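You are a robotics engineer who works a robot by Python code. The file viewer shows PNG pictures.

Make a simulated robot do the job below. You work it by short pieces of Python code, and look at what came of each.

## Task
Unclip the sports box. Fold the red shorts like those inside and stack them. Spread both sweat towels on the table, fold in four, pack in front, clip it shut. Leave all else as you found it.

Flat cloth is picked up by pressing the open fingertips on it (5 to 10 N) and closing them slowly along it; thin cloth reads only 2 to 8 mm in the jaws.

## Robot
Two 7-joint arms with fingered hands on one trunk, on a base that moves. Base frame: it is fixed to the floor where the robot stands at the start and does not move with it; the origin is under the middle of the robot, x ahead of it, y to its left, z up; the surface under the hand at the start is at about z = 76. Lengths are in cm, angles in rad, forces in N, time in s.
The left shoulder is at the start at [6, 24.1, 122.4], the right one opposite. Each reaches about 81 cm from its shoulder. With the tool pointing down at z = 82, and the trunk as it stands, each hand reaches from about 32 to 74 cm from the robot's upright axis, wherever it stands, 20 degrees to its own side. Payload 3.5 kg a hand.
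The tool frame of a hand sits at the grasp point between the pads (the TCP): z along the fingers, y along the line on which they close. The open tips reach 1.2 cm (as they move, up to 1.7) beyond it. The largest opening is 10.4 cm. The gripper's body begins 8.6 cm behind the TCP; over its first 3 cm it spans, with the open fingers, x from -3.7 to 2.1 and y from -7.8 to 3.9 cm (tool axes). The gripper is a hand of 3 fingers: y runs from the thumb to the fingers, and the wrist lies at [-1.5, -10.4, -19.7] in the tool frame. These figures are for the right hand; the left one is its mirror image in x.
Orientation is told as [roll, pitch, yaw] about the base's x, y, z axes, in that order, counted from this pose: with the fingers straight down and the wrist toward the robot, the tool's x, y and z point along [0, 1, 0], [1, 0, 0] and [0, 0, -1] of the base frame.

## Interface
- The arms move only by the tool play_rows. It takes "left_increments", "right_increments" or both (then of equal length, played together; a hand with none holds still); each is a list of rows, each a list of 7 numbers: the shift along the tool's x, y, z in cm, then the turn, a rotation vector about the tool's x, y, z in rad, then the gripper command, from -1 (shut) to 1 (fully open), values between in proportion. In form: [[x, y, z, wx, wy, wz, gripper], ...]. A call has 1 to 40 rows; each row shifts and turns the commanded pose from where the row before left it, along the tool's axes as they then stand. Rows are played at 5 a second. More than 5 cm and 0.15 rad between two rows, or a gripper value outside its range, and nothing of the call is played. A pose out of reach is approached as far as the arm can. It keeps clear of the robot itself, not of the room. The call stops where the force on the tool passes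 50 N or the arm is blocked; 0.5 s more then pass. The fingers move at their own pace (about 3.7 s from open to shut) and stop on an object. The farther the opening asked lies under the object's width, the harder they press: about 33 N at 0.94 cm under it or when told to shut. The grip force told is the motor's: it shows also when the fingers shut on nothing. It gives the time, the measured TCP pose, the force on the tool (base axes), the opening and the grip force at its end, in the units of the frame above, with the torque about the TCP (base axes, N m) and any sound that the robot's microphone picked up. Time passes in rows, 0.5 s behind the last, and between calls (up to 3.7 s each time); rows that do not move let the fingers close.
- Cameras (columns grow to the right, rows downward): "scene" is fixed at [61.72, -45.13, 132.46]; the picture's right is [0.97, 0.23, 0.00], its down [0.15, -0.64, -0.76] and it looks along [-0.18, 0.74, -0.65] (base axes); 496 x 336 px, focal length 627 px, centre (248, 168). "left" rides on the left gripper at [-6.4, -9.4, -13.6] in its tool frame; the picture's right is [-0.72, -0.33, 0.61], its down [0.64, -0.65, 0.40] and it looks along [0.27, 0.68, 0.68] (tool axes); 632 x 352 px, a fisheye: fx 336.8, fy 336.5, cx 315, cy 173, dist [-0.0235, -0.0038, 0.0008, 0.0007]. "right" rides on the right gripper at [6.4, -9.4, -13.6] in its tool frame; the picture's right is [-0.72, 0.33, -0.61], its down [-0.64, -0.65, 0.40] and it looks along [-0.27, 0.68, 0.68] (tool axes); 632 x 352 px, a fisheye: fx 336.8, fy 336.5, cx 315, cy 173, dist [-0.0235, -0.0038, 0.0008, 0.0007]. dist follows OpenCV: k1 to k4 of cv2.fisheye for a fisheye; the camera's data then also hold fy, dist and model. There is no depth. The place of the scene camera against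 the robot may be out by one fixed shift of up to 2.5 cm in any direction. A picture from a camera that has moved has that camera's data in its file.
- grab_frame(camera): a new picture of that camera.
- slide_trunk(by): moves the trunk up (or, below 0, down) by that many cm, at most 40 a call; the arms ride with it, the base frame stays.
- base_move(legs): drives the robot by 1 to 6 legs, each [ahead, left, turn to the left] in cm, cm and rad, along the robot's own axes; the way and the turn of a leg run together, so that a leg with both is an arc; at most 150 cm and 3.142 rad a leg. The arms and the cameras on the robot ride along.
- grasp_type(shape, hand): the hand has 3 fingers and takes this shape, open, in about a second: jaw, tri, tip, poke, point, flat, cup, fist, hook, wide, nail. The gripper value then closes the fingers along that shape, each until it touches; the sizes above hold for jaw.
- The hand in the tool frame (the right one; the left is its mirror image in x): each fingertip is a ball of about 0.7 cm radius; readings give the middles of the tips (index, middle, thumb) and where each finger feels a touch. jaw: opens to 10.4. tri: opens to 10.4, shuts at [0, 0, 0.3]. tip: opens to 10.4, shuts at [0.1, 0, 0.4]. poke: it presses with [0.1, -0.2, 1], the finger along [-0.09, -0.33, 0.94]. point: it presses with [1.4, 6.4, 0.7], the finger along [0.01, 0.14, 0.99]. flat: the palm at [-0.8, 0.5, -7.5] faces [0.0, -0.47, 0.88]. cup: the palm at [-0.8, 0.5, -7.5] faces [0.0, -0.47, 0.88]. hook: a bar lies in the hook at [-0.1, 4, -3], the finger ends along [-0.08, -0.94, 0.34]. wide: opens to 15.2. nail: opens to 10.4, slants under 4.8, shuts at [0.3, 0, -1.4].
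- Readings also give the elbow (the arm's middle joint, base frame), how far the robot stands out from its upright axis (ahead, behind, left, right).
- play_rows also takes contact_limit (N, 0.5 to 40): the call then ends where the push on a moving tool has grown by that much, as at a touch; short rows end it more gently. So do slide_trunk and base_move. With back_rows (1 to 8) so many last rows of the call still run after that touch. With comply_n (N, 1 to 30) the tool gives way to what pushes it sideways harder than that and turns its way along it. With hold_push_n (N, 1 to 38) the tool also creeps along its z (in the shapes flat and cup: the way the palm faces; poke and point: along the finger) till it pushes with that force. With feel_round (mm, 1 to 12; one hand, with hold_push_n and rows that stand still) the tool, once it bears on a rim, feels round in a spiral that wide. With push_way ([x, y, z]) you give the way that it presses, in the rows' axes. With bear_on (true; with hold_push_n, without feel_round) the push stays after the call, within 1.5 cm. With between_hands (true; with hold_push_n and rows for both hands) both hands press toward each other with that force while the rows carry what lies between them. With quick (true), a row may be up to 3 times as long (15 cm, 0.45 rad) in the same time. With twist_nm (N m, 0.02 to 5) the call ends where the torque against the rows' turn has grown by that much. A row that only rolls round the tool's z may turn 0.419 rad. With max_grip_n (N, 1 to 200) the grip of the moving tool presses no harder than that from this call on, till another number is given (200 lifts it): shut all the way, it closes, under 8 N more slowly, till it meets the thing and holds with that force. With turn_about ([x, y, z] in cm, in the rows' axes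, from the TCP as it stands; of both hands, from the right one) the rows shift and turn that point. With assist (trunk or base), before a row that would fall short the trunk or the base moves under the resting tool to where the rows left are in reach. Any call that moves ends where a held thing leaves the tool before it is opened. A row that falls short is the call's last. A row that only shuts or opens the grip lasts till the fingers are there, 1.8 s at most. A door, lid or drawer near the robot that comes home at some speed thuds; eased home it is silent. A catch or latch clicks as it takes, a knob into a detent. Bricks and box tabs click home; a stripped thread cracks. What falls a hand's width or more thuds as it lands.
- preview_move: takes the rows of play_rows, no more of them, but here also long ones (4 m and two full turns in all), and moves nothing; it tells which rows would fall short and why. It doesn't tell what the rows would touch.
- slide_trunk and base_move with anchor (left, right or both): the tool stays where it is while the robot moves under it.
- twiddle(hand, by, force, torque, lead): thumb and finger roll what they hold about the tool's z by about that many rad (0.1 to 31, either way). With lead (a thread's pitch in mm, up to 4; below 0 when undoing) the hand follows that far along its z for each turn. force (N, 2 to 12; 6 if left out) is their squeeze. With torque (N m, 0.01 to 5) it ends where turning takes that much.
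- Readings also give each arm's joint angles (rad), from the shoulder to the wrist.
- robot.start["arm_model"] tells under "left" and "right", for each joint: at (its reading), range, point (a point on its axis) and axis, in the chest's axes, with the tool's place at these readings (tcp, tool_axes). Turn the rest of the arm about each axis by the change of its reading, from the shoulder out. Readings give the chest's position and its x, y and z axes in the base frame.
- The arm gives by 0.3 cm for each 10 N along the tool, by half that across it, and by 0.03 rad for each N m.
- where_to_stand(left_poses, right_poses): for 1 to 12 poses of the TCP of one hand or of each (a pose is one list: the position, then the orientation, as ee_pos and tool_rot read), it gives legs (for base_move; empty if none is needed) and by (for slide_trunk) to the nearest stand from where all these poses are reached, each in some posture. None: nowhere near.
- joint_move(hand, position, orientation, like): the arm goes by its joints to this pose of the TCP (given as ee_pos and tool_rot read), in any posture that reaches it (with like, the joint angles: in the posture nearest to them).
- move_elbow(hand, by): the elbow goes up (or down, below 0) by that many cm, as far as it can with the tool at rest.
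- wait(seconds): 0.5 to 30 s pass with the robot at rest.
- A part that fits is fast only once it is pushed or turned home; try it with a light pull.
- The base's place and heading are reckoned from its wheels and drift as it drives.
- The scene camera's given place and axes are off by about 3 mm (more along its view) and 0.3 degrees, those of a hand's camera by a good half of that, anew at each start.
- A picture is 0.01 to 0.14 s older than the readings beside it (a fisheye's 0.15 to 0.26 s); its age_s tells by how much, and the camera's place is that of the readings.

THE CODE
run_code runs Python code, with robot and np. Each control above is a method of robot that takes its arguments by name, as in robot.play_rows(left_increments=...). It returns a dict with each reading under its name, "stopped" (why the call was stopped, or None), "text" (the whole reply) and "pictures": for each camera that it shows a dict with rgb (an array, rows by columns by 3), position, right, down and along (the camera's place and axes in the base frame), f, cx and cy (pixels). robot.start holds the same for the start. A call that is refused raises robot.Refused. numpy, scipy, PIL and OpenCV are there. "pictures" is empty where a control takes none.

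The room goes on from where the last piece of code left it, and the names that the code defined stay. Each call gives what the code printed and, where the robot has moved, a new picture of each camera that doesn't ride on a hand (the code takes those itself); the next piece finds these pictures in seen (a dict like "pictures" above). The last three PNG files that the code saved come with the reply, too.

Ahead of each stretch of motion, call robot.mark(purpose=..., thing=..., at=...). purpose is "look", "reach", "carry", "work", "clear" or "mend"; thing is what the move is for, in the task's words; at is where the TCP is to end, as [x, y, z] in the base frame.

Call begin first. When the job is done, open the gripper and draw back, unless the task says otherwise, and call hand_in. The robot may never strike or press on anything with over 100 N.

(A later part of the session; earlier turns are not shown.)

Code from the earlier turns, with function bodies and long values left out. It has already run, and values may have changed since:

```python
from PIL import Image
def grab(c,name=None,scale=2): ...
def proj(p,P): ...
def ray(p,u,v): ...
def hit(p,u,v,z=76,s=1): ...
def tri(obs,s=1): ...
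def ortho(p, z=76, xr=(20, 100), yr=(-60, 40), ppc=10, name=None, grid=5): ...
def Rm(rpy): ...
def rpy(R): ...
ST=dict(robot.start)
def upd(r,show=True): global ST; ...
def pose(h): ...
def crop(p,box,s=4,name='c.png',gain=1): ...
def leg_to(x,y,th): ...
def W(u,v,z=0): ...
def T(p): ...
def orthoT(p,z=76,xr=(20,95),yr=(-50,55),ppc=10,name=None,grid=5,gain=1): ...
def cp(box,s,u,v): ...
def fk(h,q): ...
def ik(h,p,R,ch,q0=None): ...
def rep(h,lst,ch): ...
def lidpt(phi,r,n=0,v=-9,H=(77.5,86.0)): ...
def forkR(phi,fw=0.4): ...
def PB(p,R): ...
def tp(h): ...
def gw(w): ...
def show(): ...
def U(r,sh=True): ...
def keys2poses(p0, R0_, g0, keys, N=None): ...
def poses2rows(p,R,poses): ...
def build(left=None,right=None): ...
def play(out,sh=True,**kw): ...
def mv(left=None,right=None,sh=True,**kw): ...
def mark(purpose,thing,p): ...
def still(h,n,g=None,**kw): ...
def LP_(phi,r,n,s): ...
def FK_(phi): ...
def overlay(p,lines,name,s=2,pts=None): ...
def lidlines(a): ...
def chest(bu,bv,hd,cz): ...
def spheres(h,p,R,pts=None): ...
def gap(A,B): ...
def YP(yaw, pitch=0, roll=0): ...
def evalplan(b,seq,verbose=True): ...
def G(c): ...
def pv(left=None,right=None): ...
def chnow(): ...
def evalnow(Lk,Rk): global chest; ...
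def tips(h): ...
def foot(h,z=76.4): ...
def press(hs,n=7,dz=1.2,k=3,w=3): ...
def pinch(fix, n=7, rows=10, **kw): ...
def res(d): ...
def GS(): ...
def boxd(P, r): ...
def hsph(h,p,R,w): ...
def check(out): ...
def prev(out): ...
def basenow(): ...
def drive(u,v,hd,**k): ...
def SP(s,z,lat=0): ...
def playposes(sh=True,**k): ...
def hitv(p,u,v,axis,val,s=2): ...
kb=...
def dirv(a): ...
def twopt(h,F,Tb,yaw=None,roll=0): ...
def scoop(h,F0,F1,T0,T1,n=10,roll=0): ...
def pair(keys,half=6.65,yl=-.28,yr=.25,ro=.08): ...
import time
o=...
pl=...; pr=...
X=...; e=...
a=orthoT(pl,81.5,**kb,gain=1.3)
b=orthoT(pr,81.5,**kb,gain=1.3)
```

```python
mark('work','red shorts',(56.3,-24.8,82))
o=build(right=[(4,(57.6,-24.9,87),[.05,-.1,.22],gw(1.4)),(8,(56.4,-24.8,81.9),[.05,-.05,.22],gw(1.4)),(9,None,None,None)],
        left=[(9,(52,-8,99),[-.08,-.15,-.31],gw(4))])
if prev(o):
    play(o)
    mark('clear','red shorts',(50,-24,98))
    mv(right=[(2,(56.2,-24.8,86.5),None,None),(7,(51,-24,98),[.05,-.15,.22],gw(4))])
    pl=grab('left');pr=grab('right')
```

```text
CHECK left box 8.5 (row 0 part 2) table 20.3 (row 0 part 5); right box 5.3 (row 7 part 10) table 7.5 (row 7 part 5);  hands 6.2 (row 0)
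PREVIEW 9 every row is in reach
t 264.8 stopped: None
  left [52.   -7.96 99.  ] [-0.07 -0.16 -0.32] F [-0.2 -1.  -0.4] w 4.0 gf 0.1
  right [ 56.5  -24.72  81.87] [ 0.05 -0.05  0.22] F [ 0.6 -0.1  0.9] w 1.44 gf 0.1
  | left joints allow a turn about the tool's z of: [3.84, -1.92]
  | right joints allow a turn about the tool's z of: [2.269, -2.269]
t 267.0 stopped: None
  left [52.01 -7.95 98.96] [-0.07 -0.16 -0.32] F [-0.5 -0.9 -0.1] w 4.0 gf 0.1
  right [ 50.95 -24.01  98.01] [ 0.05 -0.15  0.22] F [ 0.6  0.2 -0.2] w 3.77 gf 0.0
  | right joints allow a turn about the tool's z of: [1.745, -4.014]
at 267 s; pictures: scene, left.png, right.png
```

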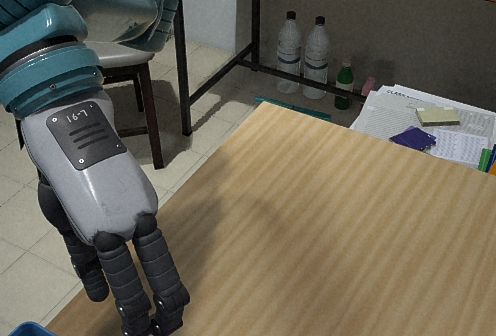

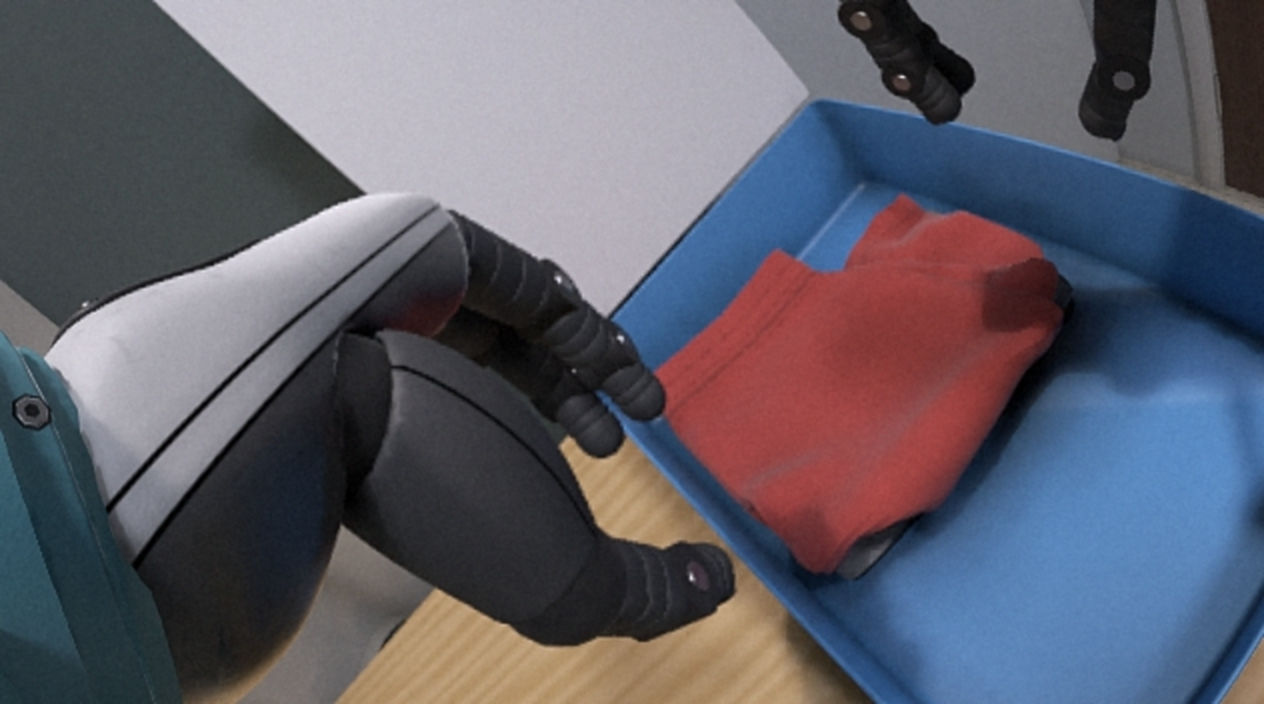

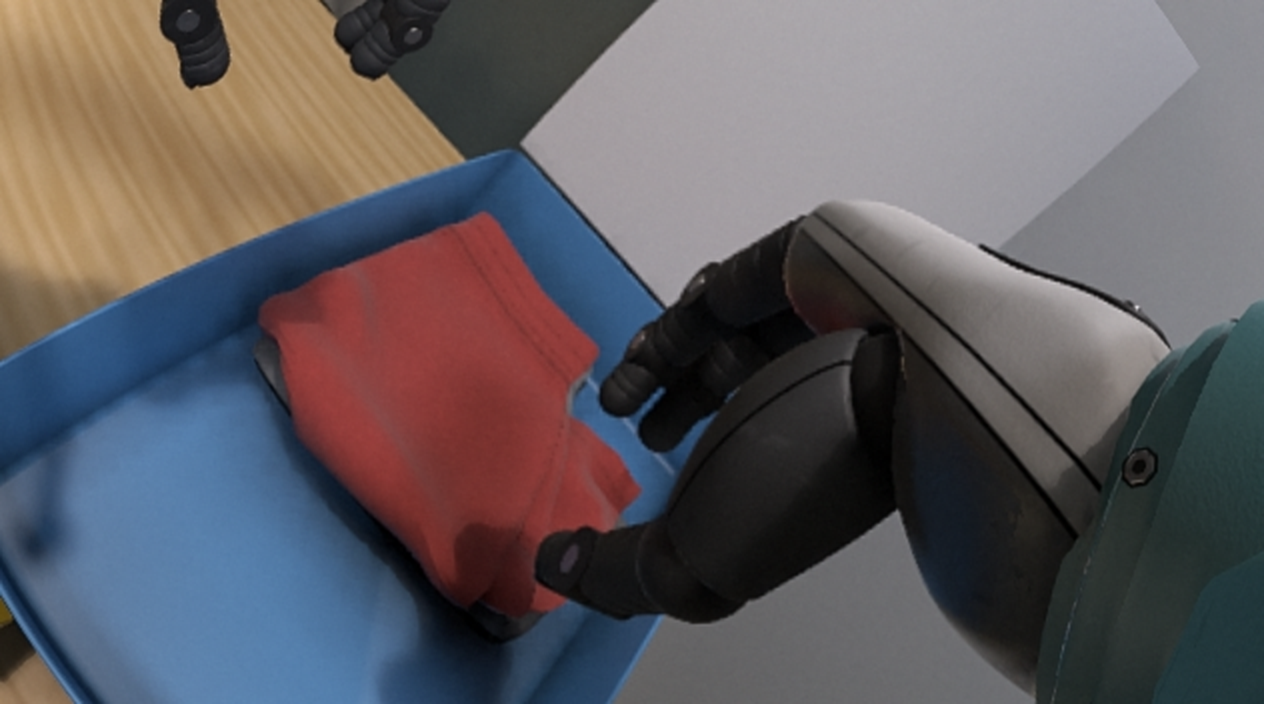

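```python
seq=[('hi',((23,17,88),Rm([0,-.15,-.2])),((23,-6,88),Rm([0,-.15,.2]))),
     ('look',((24,17,59),Rm([0,-.2,-.2])),((24,-6,59),Rm([0,-.2,.2]))),
     ('g',((40,16,46),Rm([0,-.2,-.1])),((40,-5,46),Rm([0,-.2,.1]))),
     ('g2',((48,16,46),Rm([0,-.45,-.1])),((48,-5,46),Rm([0,-.45,.1])))]
for b in [(-15,5.5,0,103),(-15,5.5,0,98),(-15,5.5,0,117)]:
    print(b);evalplan(b,seq)
```

```text
(-15, 5.5, 0, 103)
   hi err 7.0 7.0 d 24 24 gap 10.4 elL [ 26.  42. 101.] elR [ 25. -31. 103.] [ 1.8  0.5 -1.2  2.5  1.1 -2.   1.6] [ 1.9  0.5 -1.2  2.5  1.1 -1.9  1.6]
   look err 0.0 0.0 d 30 30 gap 10.6 elL [16. 47. 86.] elR [ 17. -36.  86.] [ 1.2  0.7 -2.1  2.3 -0.3 -1.5  1.8] [ 1.2  0.7 -2.1  2.3 -0.3 -1.5  1.9]
   g err 0.0 0.0 d 49 49 gap 6.0 elL [19. 38. 82.] elR [ 20. -27.  83.] [ 1.1  0.4 -1.9  1.3 -0.2 -0.9  2. ] [ 1.2  0.4 -2.   1.3 -0.2 -0.9  2. ]
   g2 err 0.0 0.0 d 55 55 gap 6.5 elL [19. 33. 81.] elR [ 19. -22.  81.] [ 1.1  0.2 -2.   0.9 -0.5 -0.8  2.3] [ 1.1  0.2 -2.   0.9 -0.5 -0.8  2.3]
(-15, 5.5, 0, 98)
   hi err 6.7 6.7 d 24 24 gap 10.4 elL [ 28.  41. 104.] elR [ 28. -30. 104.] [ 2.1  0.5 -1.1  2.5  1.5 -2.   1.7] [ 2.1  0.5 -1.1  2.5  1.5 -2.   1.7]
   look err 0.0 0.0 d 25 25 gap 10.6 elL [21. 47. 82.] elR [ 20. -36.  82.] [ 1.4  0.7 -2.1  2.5 -0.3 -1.7  1.8] [ 1.4  0.7 -2.1  2.5 -0.3 -1.6  1.8]
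   g err 0.0 0.0 d 44 44 gap 6.0 elL [23. 41. 80.] elR [ 23. -30.  80.] [ 1.3  0.5 -2.   1.6 -0.1 -1.1  2. ] [ 1.3  0.5 -2.   1.6 -0.1 -1.1  1.9]
   g2 err 0.0 0.0 d 49 49 gap 6.5 elL [23. 38. 79.] elR [ 23. -27.  79.] [ 1.3  0.4 -2.   1.3 -0.4 -1.   2.2] [ 1.3  0.4 -2.   1.3 -0.4 -1.   2.1]
(-15, 5.5, 0, 117)
   hi err 1.7 1.7 d 24 24 gap 10.4 elL [ 7. 46. 95.] elR [ 12. -37. 102.] [ 0.7  0.7 -1.1  2.5  0.1 -1.7  1. ] [ 1.1  0.8 -1.5  2.5  0.2 -1.6  1.4]
   look err 0.0 0.0 d 45 45 gap 10.6 elL [-1. 43. 90.] elR [  6. -32.  93.] [ 0.4  0.5 -1.3  1.6 -0.6 -0.8  1.5] [ 0.7  0.6 -1.7  1.6 -0.5 -1.   1.8]
   g err 5.6 5.6 d 58 58 gap 6.0 elL [ 9. 25. 91.] elR [  9. -14.  91.] [ 0.7 -0.1 -1.3  0.2 -1.2 -0.3  2.4] [ 0.7 -0.1 -1.6  0.2 -1.  -0.3  2.4]
   g2 err 10.9 10.9 d 58 58 gap 6.5 elL [10. 25. 92.] elR [ 10. -14.  92.] [ 0.7 -0.1 -1.4  0.2 -1.4 -0.4  2.7] [ 0.8 -0.1 -1.6  0.2 -1.2 -0.5  2.7]
at 267 s; pictures: none, as the robot has not moved
```

```python
mark('reach','sweat towels',(24,17,59))
drive(-16,5.5,0)
o=build(left=[(4,(27.5,18,89),[0,-.15,-.25],gw(5)),(7,(25,17.5,80),[0,-.18,-.2],gw(5)),(10,(24,17,72),[0,-.2,-.2],gw(5))],
        right=[(4,(27.5,-4,89),[0,-.15,.22],gw(5)),(7,(25,-5.5,80),[0,-.18,.2],gw(5)),(10,(24,-6,72),[0,-.2,.2],gw(5))])
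if prev(o):
    play(o)
    U(robot.slide_trunk(by=-13))
    print(chnow()[0],T(ST['left_elbow']),T(ST['right_elbow']))
    pl=grab('left');pr=grab('right')
```

```text
t 269.3 stopped: None
  left [33.39 17.87 99.01] [-0.08 -0.15 -0.31] F [ 0.4  0.5 -0.7] w 4.0 gf 0.0
  right [32.42  1.86 98.01] [ 0.05 -0.15  0.22] F [0.9 0.5 0.2] w 3.77 gf 0.1
base [-15.99   6.02  -0.  ]
CHECK left box 22.9 (row 5 part 3) table 18.0 (row 2 part 4); right box 3.1 (row 5 part 4) table 17.8 (row 2 part 4);  hands 8.5 (row 0)
PREVIEW 10 every row is in reach
t 272.4 stopped: None
  left [23.94 17.05 71.99] [ 0.  -0.2 -0.2] F [-1.3 -0.1 -0.7] w 4.81 gf 0.1
  right [24.02 -6.04 72.04] [ 0.  -0.2  0.2] F [ 1.1  0.5 -0.5] w 4.74 gf 0.1
  | left joints allow a turn about the tool's z of: [1.571, -1.571]
  | right joints allow a turn about the tool's z of: [1.745, -1.571]
t 274.6 stopped: None
  left [23.97 17.1  59.04] [-0.  -0.2 -0.2] F [-0.6 -1.1  0. ] w 4.81 gf 0.0
  right [24.03 -6.1  59.09] [ 0.   -0.19  0.2 ] F [ 0.7  0.2 -0.5] w 4.74 gf 0.0
[ -5.14522659   5.95694077 103.99      ] [-9.65642814 40.9340127  75.9       ] [ -6.69733476 -32.37337961  76.9       ]
at 275 s; pictures: scene, left.png, right.png
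```

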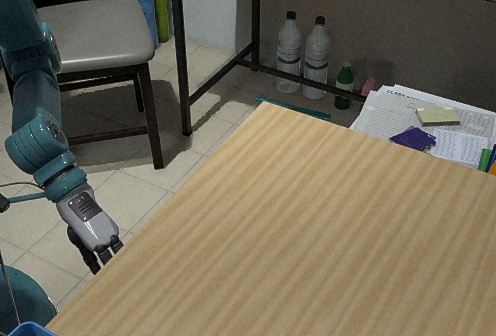

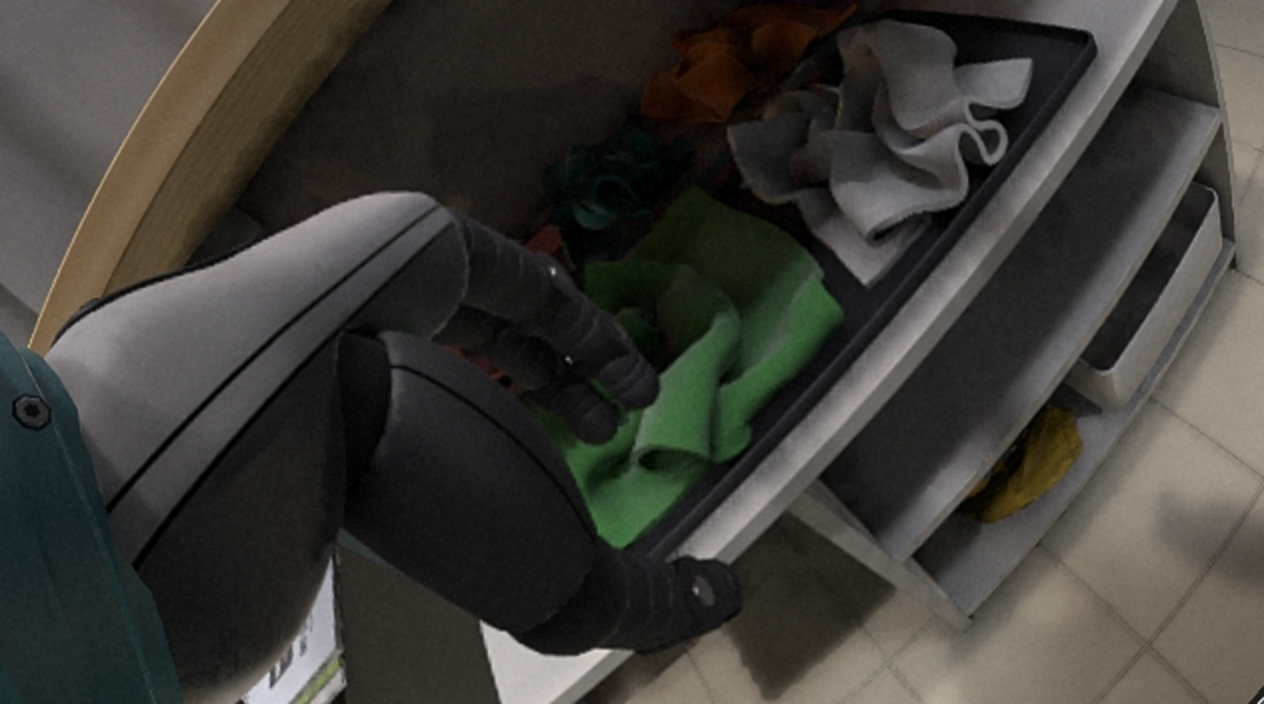

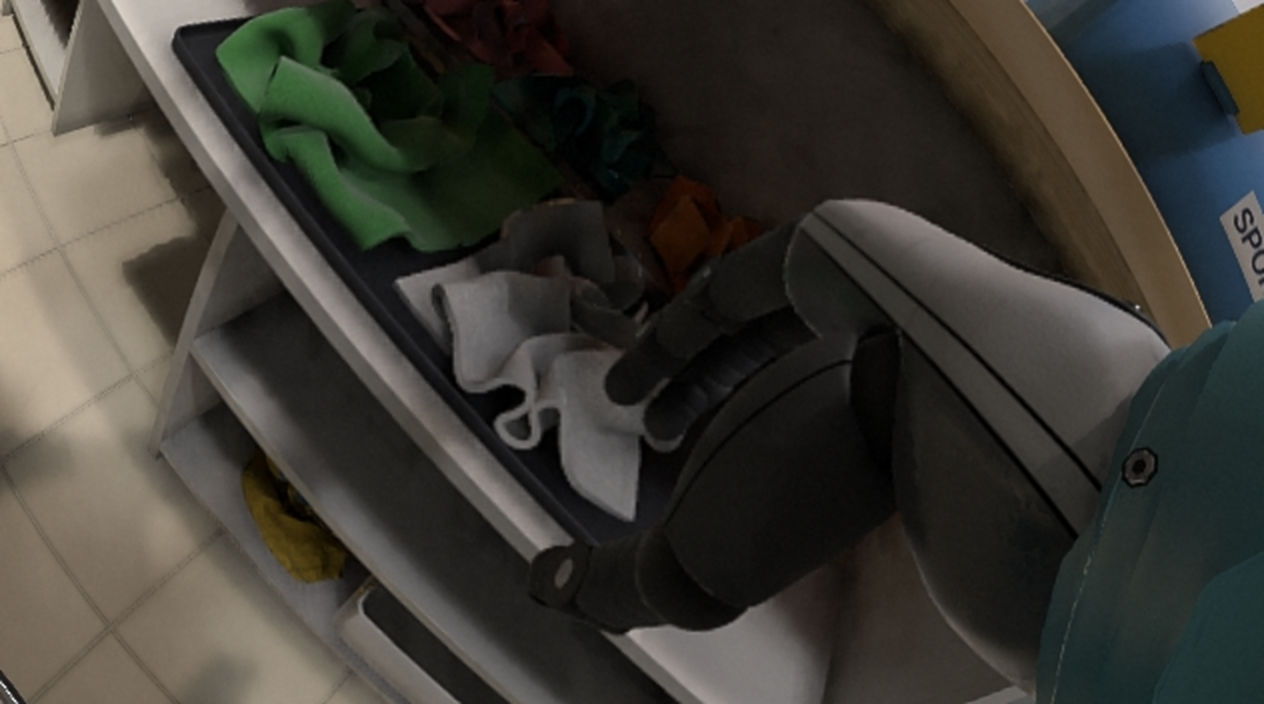

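```python
def GA(c,n=6):
    ps_=[G(c) for i in range(n)];p=dict(ps_[0]);p['rgb']=np.mean([q['rgb'].astype(float) for q in ps_],0).round().astype(np.uint8);return p
def gam(p,g=.55):
    q=dict(p);q['rgb']=(255*(p['rgb']/255.)**g).astype(np.uint8);return q
pl=GA('left');pr=GA('right');pl0,pr0=pl,pr
crop(gam(pl),(250,0,560,290),4,'c1.png');crop(gam(pr),(70,0,380,290),4,'c2.png')
a=orthoT(gam(pl),46,(30,65),(-22,32),18);b=orthoT(gam(pr),46,(30,65),(-22,32),18)
Image.fromarray(np.vstack([a,b])).save('o.png')
for nm,a,b in [('W fl',(865,287),(397,283)),('W fr',(1030,60),(632,520)),('G fl',(620,548),(218,50)),('G fr',(843,318),(365,248))]:
    X,e=tri([(pl,*a),(pr,*b)],2);print(nm,T(X).round(1),e)
```

```text
W fl [38.5  5.5 44.3] [0.08, 0.08]
W fr [ 38.5 -13.5  45.4] [0.01, 0.01]
G fl [38.6 26.1 44.5] [0.22, 0.22]
G fr [37.3  7.9 45.2] [0.14, 0.14]
at 275 s; pictures: c1.png, c2.png, o.png
```

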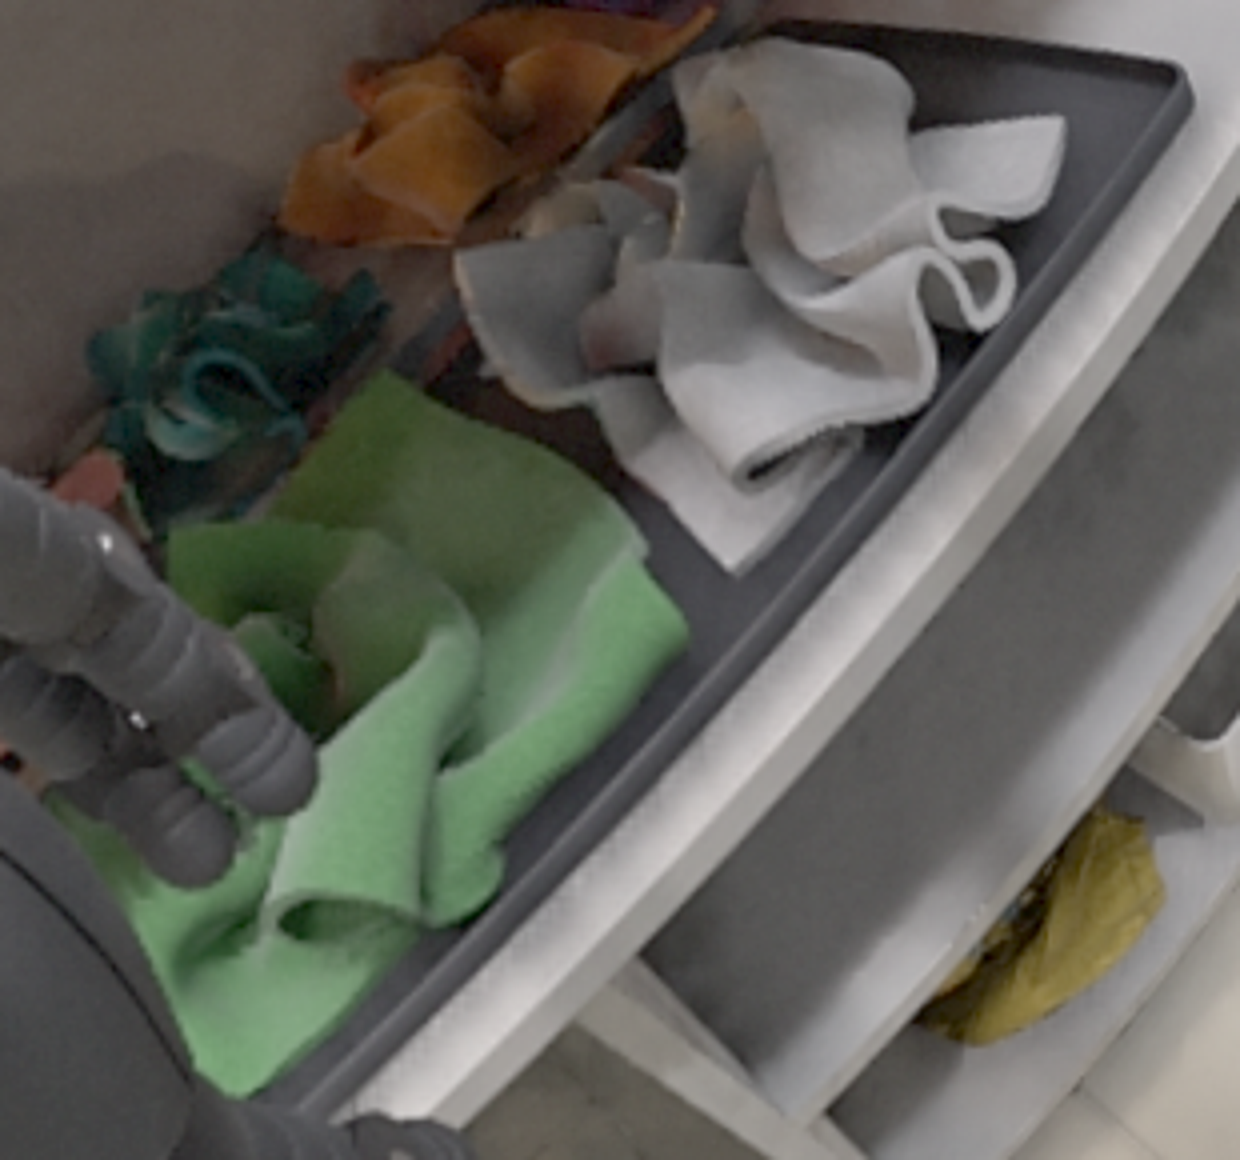

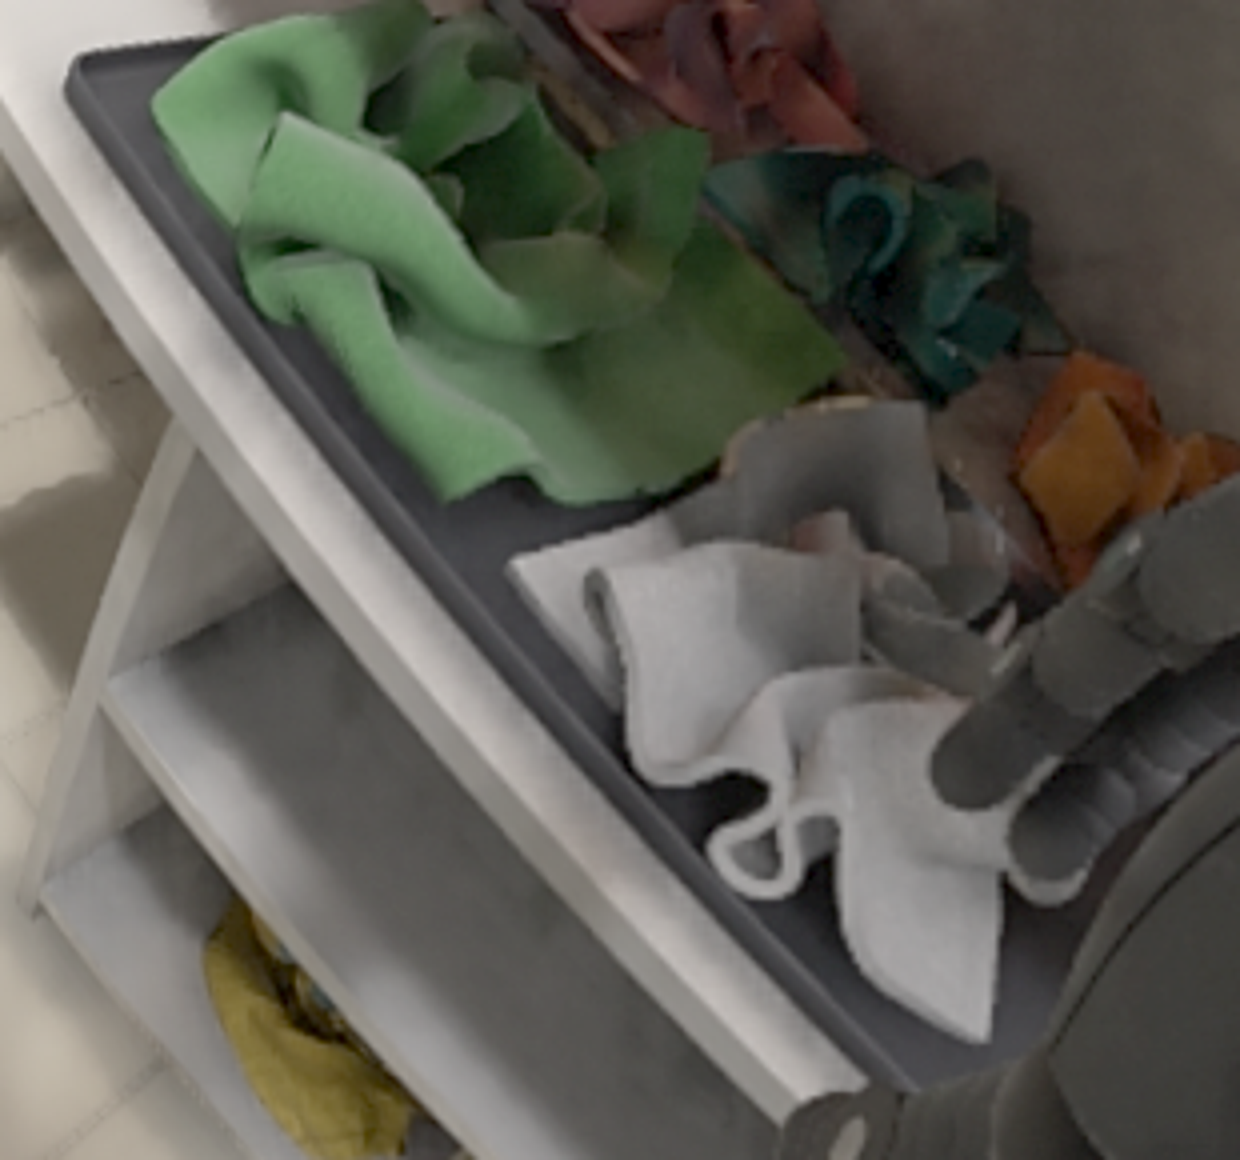

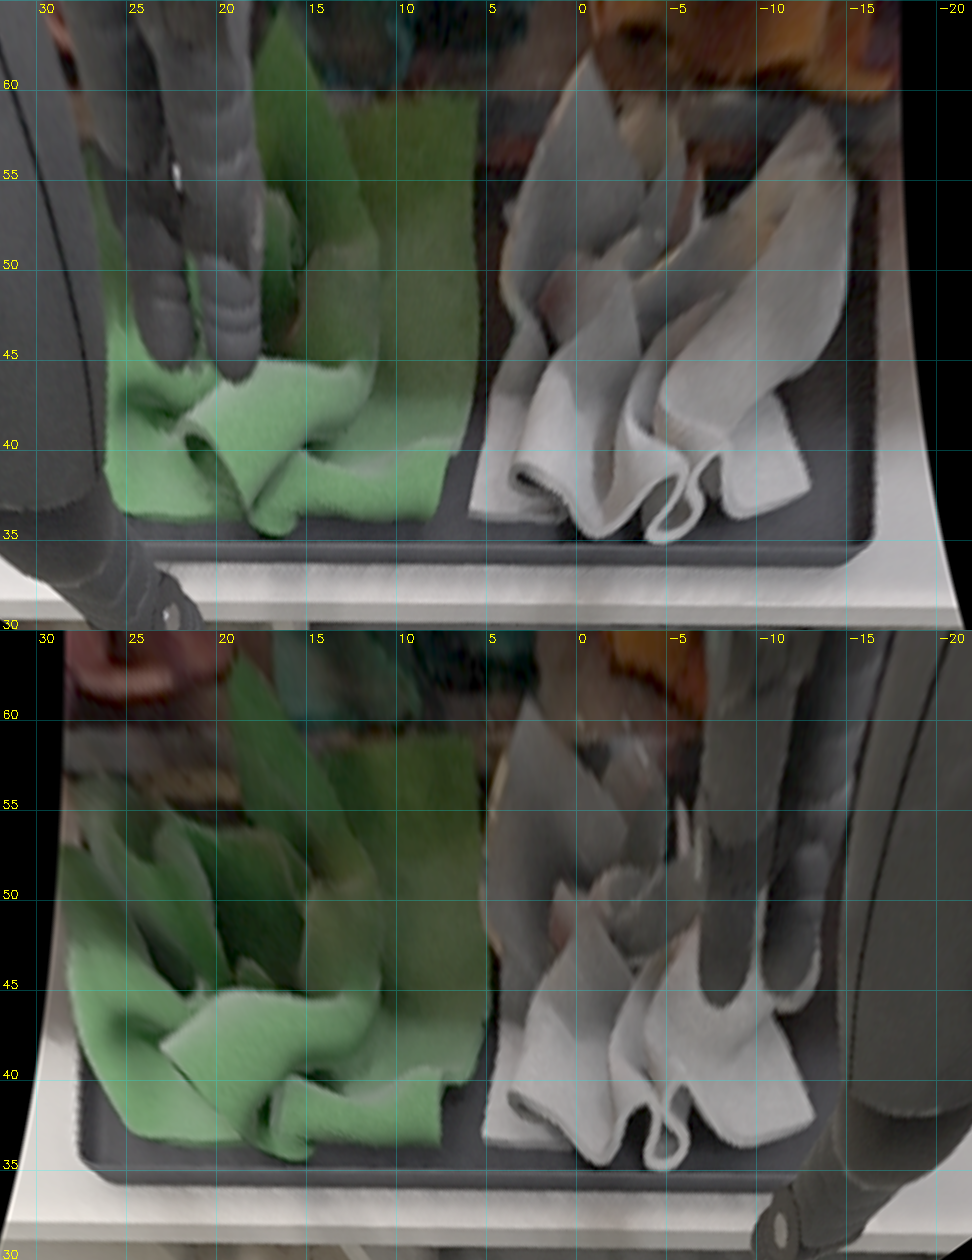

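```python
pl=GA('left',16);pr=GA('right',16)
crop(gam(pl,.45),(200,0,460,190),5,'c1.png');crop(gam(pr,.45),(180,0,440,190),5,'c2.png')
for nm,a,b in [('teal loop',cp((250,0),4,215,365),cp((70,0),4,868,195)),('G br',cp((250,0),4,388,370),cp((70,0),4,845,365)),('G peak',cp((250,0),4,170,525),cp((70,0),4,705,130)),('W peak',cp((250,0),4,455,252),cp((70,0),4,925,403)),('orange',cp((250,0),4,280,222),cp((70,0),4,1075,352))]:
    X,e=tri([(pl,*a),(pr,*b)]);print(nm,T(X).round(1),e)
Image.fromarray(np.vstack([gam(pl,.5)['rgb'],gam(pr,.5)['rgb']])).resize((1264,1408),Image.LANCZOS).save('o.png')
```

```text
teal loop [59.8 10.1 51.2] [0.13, 0.13]
G br [58.1  5.6 46.4] [0.16, 0.16]
G peak [56.1 15.7 49.8] [0.15, 0.15]
W peak [52.7  1.8 50.4] [0.08, 0.08]
orange [78.9  0.8 46.4] [0.32, 0.32]
at 275 s; pictures: c1.png, c2.png, o.png
```

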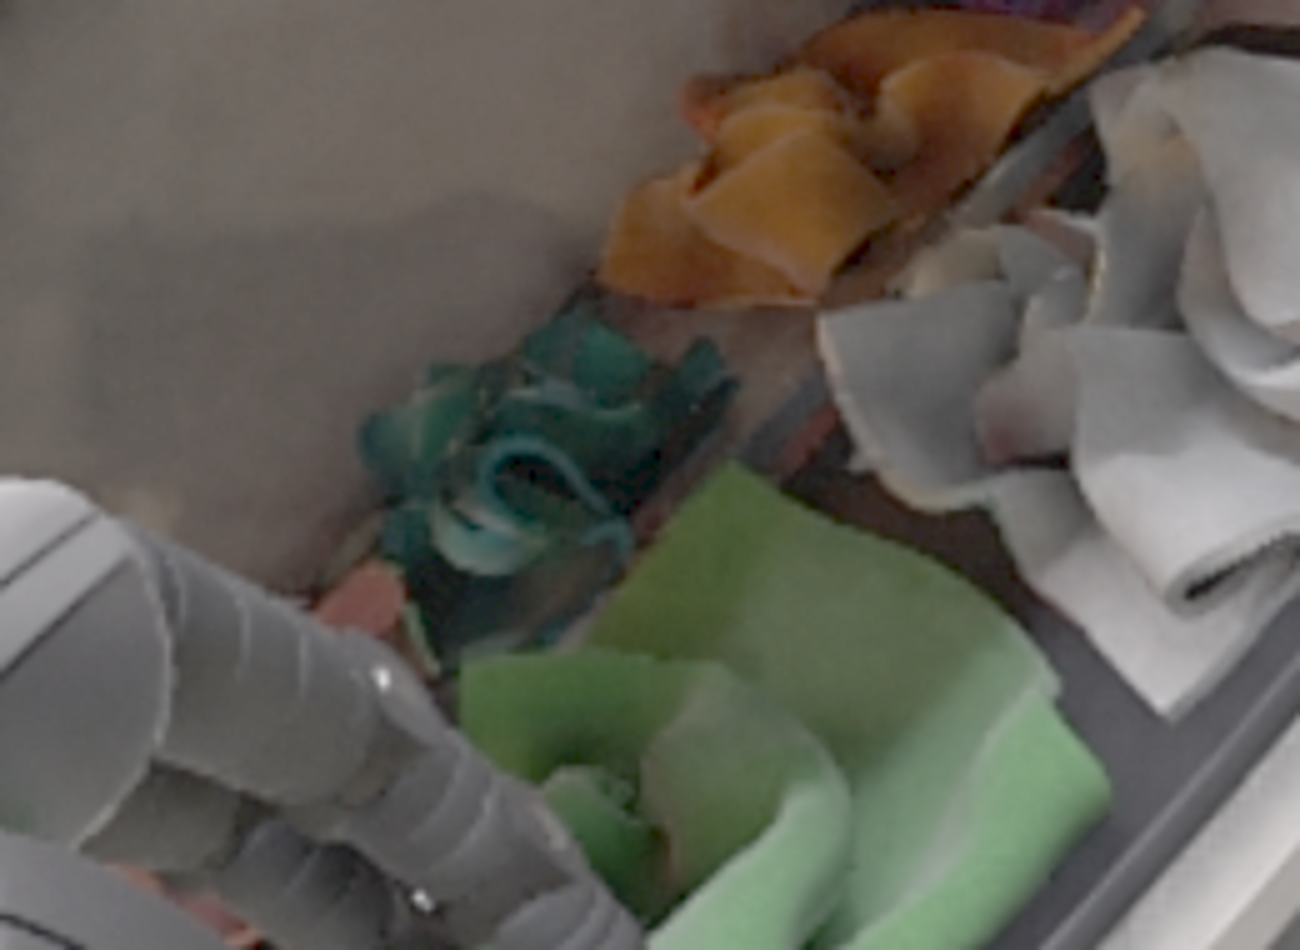

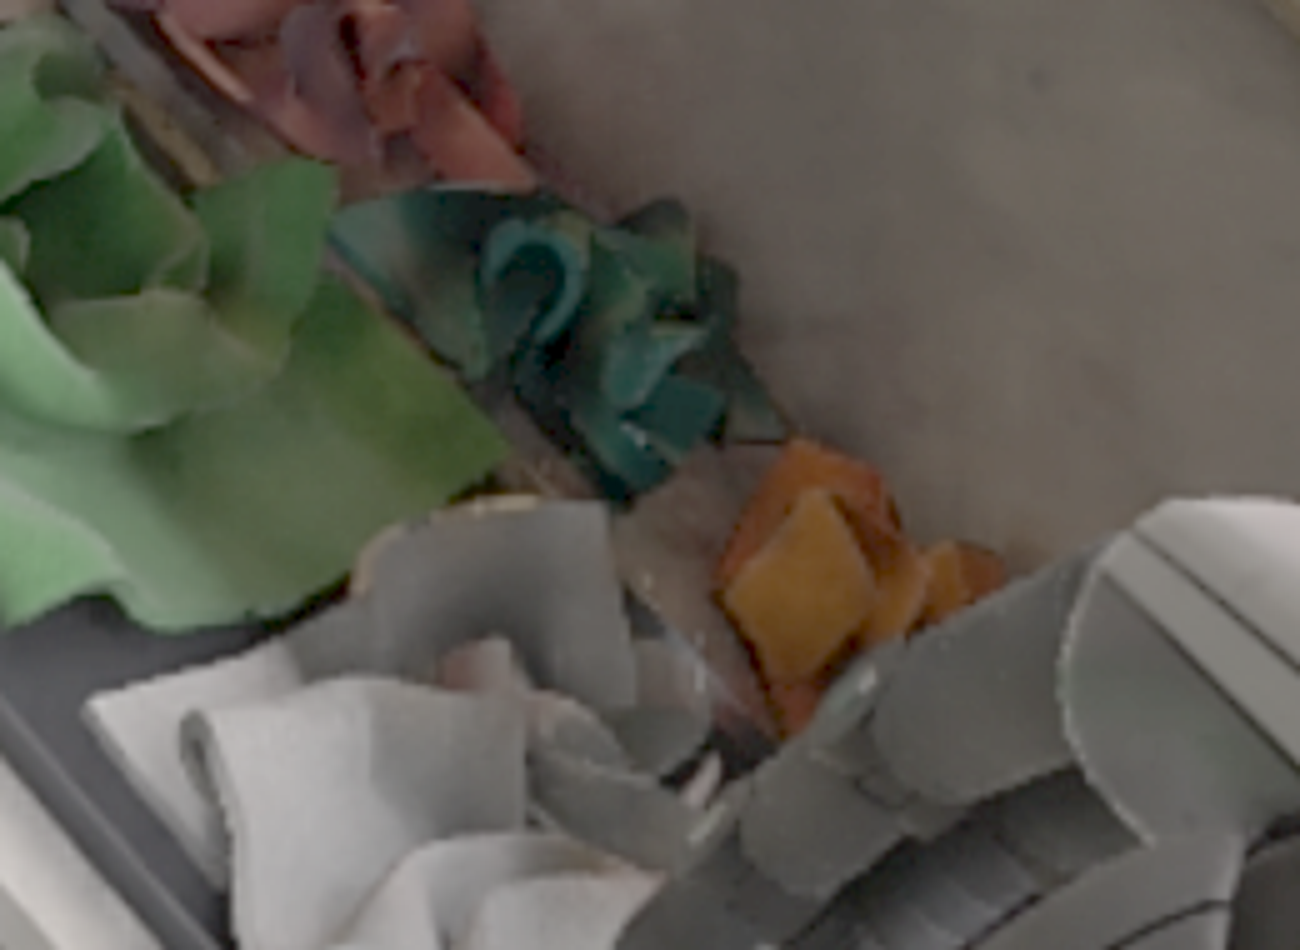

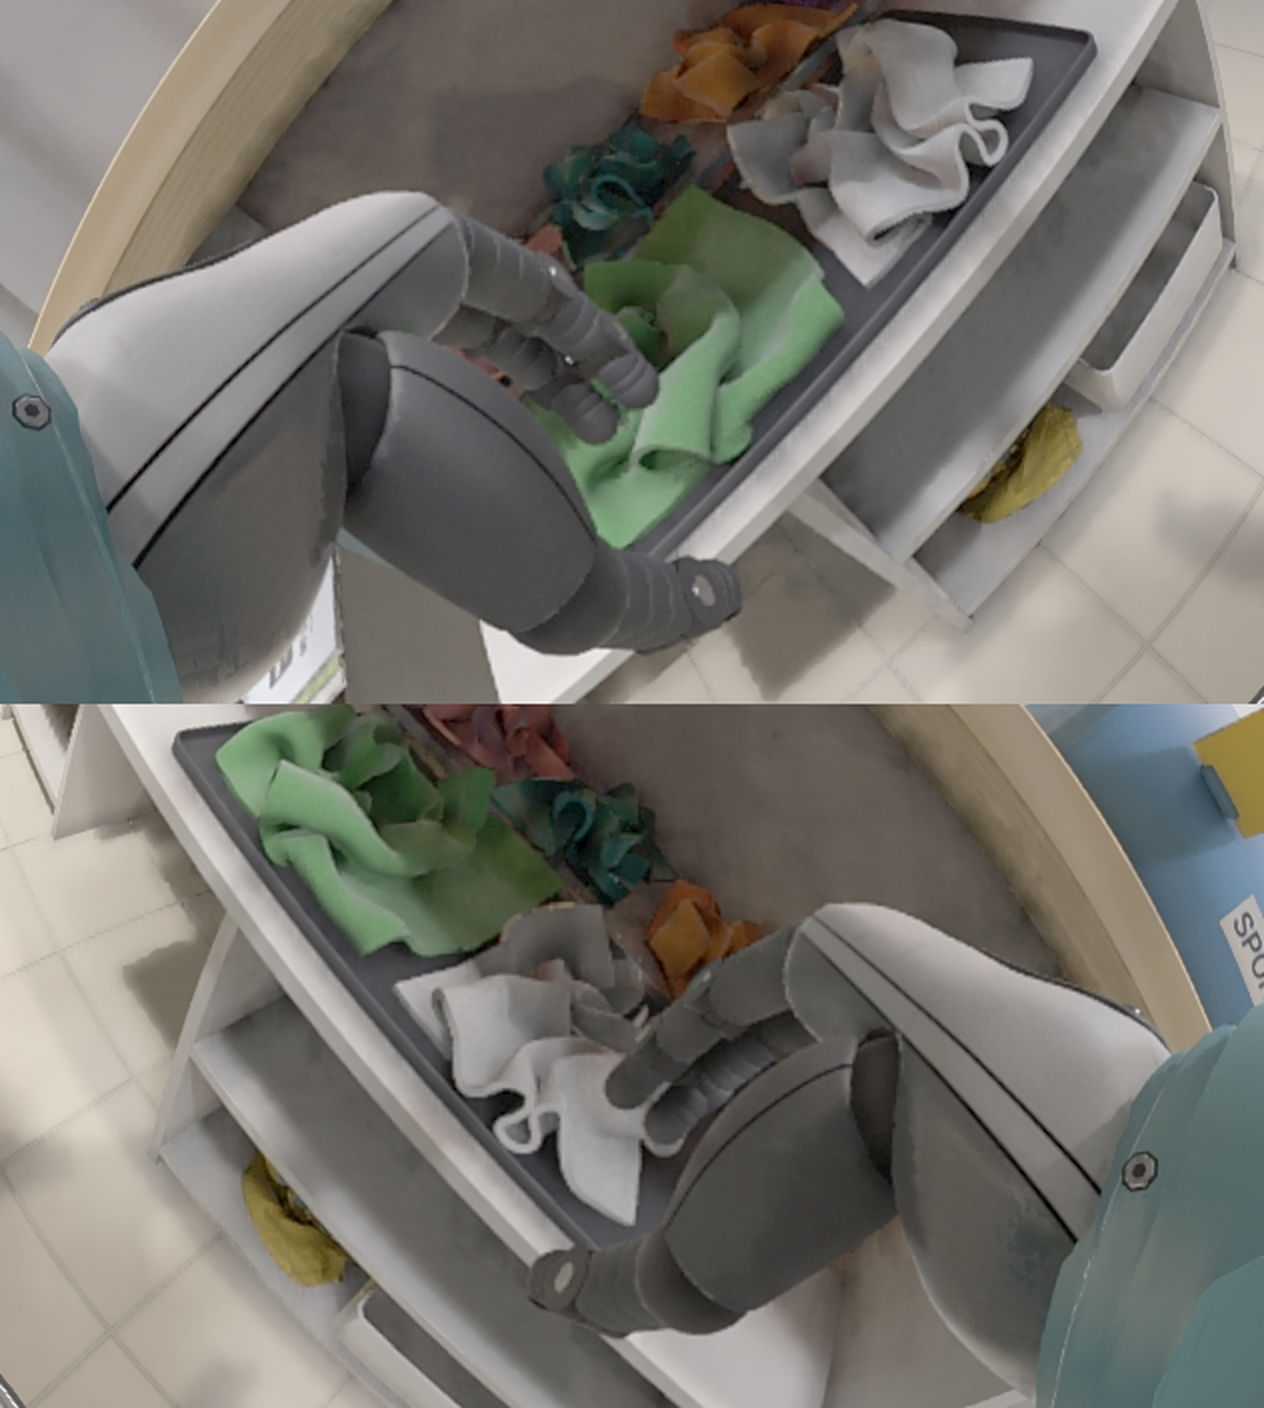

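```python
import glob,os
for f in sorted(glob.glob('*.png'),key=os.path.getmtime): print(f,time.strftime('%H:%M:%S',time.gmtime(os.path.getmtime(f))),Image.open(f).size)
pics={}
def scan(n,v,d=0):
    if isinstance(v,dict):
        if 'rgb' in v and 'position' in v: pics[n]=v
        elif d<3:
            for k,x in list(v.items()): scan(n+'.'+str(k),x,d+1)
    elif isinstance(v,(list,tuple)) and d<2 and len(v)<50:
        for i,x in enumerate(v): scan(n+'.%d'%i,x,d+1)
for n,v in list(globals().items()):
    if n not in('pics','__builtins__'): scan(n,v)
scan('start',robot.start)
seenk=set();uniq=[]
for n,p in pics.items():
    k=hash(p['rgb'].tobytes())
    if k in seenk: continue
    seenk.add(k);uniq.append((n,p));print(len(uniq)-1,n,T(p['position']).round(0),T(p['along']).round(2))
print(robot.start['text'][:1500])
```

```text
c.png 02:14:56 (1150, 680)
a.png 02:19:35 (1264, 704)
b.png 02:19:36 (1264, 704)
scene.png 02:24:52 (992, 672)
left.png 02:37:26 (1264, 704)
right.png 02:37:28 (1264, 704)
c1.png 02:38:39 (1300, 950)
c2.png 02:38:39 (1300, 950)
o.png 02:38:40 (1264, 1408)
0 seen.scene [ 72. -26. 132.] [-0.38  0.66 -0.65]
1 L0 [ 24.  18. 105.] [ 0.58  0.45 -0.68]
2 R0 [ 36.  -0. 105.] [ 0.73 -0.07 -0.68]
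3 S0 [ 72. -26. 132.] [-0.38  0.66 -0.65]
4 ST.pictures.scene [ 72. -26. 132.] [-0.38  0.66 -0.65]
5 ST.pictures.right [ 36.  -0. 105.] [ 0.73 -0.07 -0.68]
6 ST.pictures.left [ 24.  18. 105.] [ 0.58  0.45 -0.68]
7 L1 [ 24.  18. 128.] [ 0.58  0.45 -0.68]
8 R1 [ 36.  -0. 129.] [ 0.73 -0.07 -0.68]
9 L2 [ 10.  -2. 129.] [ 0.69  0.26 -0.68]
10 R2 [ 17. -23. 129.] [ 0.68 -0.27 -0.68]
11 L3 [ 32.  -5. 129.] [ 0.73 -0.04 -0.68]
12 R3 [ 29. -27. 129.] [ 0.51 -0.53 -0.68]
13 L4 [ 32.  -5. 111.] [ 0.73 -0.04 -0.68]
14 R4 [ 29. -27. 111.] [ 0.51 -0.53 -0.68]
15 R5 [ 22. -21. 101.] [ 0.67 -0.29 -0.68]
16 L5 [ 46. -14. 100.] [ 0.73 -0.18 -0.66]
17 R6 [ 22.  -5. 101.] [ 0.68 -0.28 -0.68]
18 R7 [ 37. -13. 118.] [ 0.66 -0.29 -0.69]
19 L7 [39.  7. 91.] [ 0.74 -0.47  0.47]
20 L8 [ 64.  -2. 118.] [ 0.92 -0.28 -0.27]
21 R8 [ 25. -18. 124.] [ 0.68 -0.29 -0.68]
22 R9 [ 25. -18. 124.] [ 0.68 -0.29 -0.68]
23 L9 [ 44.   4. 121.] [ 0.79 -0.06 -0.61]
24 La [ 43.  31. 121.] [ 0.79  0.07 -0.61]
25 Ra [ 28.   6. 124.] [ 0.71 -0.18 -0.68]
26 Lb [ 43.  32. 106.] [ 0.79  0.07 -0.61]
27 Sb [ 72. -26. 132.] [-0.38  0.66 -0.65]
28 Lc [ 45.  18. 114.] [ 0.94 -0.07 -0.33]
29 Rc [ 45.   8. 114.] [ 0.94 -0.02 -0.34]
30 Sc [ 72. -26. 133.] [-0.38  0.66 -0.65]
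31 ob.0.0 [ 42.  31. 111.] [ 0.73 -0.06 -0.68]
32 ob.1.0 [ 34.   5. 109.] [ 0.73 -0.1  -0.68]
33 pl [11. 13. 70.] [ 0.84  0.1  -0.53]
34 pr [11. -2. 71.] [ 0.84 -0.1  -0.53]
35 ps [ 72. -26. 133.] [-0.38  0.66 -0.65]
36 pl0 [11. 13. 70.] [ 0.84  0.1  -0.53]
37 pr0 [11. -2. 71.] [ 0.84 -0.1  -0.53]
clock: 0.0
left_ee_pos: [37.19, 17.37, 91.06]
left_tool_rot: [0.0, -0.002, 0.002]
left_force: [0.0, 0.0, 0.0]
left_ft_torque: [0.0, 0.0, 0.0]
left_gripper_width: 10.36
left_gripper_force: 0.1
left_shape: jaw
left_fingertips: [[-0.58, 5.74, 0.27], [1.04, 5.85, 0.44], [0.08, -5.85, 0.24]]
left_joint angles: [0.068, 0.138, -0.302, 2.484, -0.093, -1.784, 0.3]
left_elbow: [7.5, 27.3, 92.3]
right_ee_pos: [44.21, -16.66, 91.28]
right_tool_rot: [0.0, 0.0, 0.0]
right_force: [0.0, 0.0, 0.0]
right_ft_torque: [0.0, 0.0, 0.0]
right_gripper_width: 10.36
right_gripper_force: 0.0
right_shape: jaw
right_fingertips: [[0.58, 5.82, 0.32], [-1.1, 5.88, 0.39], [0.0, -5.86, 0.19]]
right_joint angles: [0.365, 0.321, -0.438, 2.238, 0.105, -1.745, 0.546]
right_elbow: [15.8, -32.4, 95.0]
trunk travel left (down, up): [-32.0, 43.4]
robot x, y, heading: [0.01, 0.08, -0.0]
stands out: [52.0, 24.0, 33.0, 39.0]
chest position: [4.02, 0.0, 122.61]
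chest axes: [[0.9937, 0.0, -0.1118], [0.0, 1.0, 0.0], [0.1118, 0.0, 0.9937]]
at 275 s; pictures: none, as the robot has not moved
```

```python
def mont(ids,name,g=.7):
    ims=[gam(uniq[i][1],g)['rgb'] for i in ids];rows=[np.hstack(ims[i:i+2]) for i in range(0,len(ims),2)]
    im=Image.fromarray(np.vstack(rows));im.resize((int(im.width*1.5),int(im.height*1.5)),Image.LANCZOS).save(name)
mont([1,2,7,8],'c1.png');mont([9,10,11,12],'c2.png');mont([19,20,28,29],'o.png')
```

```text
at 275 s; pictures: c1.png, c2.png, o.png
```

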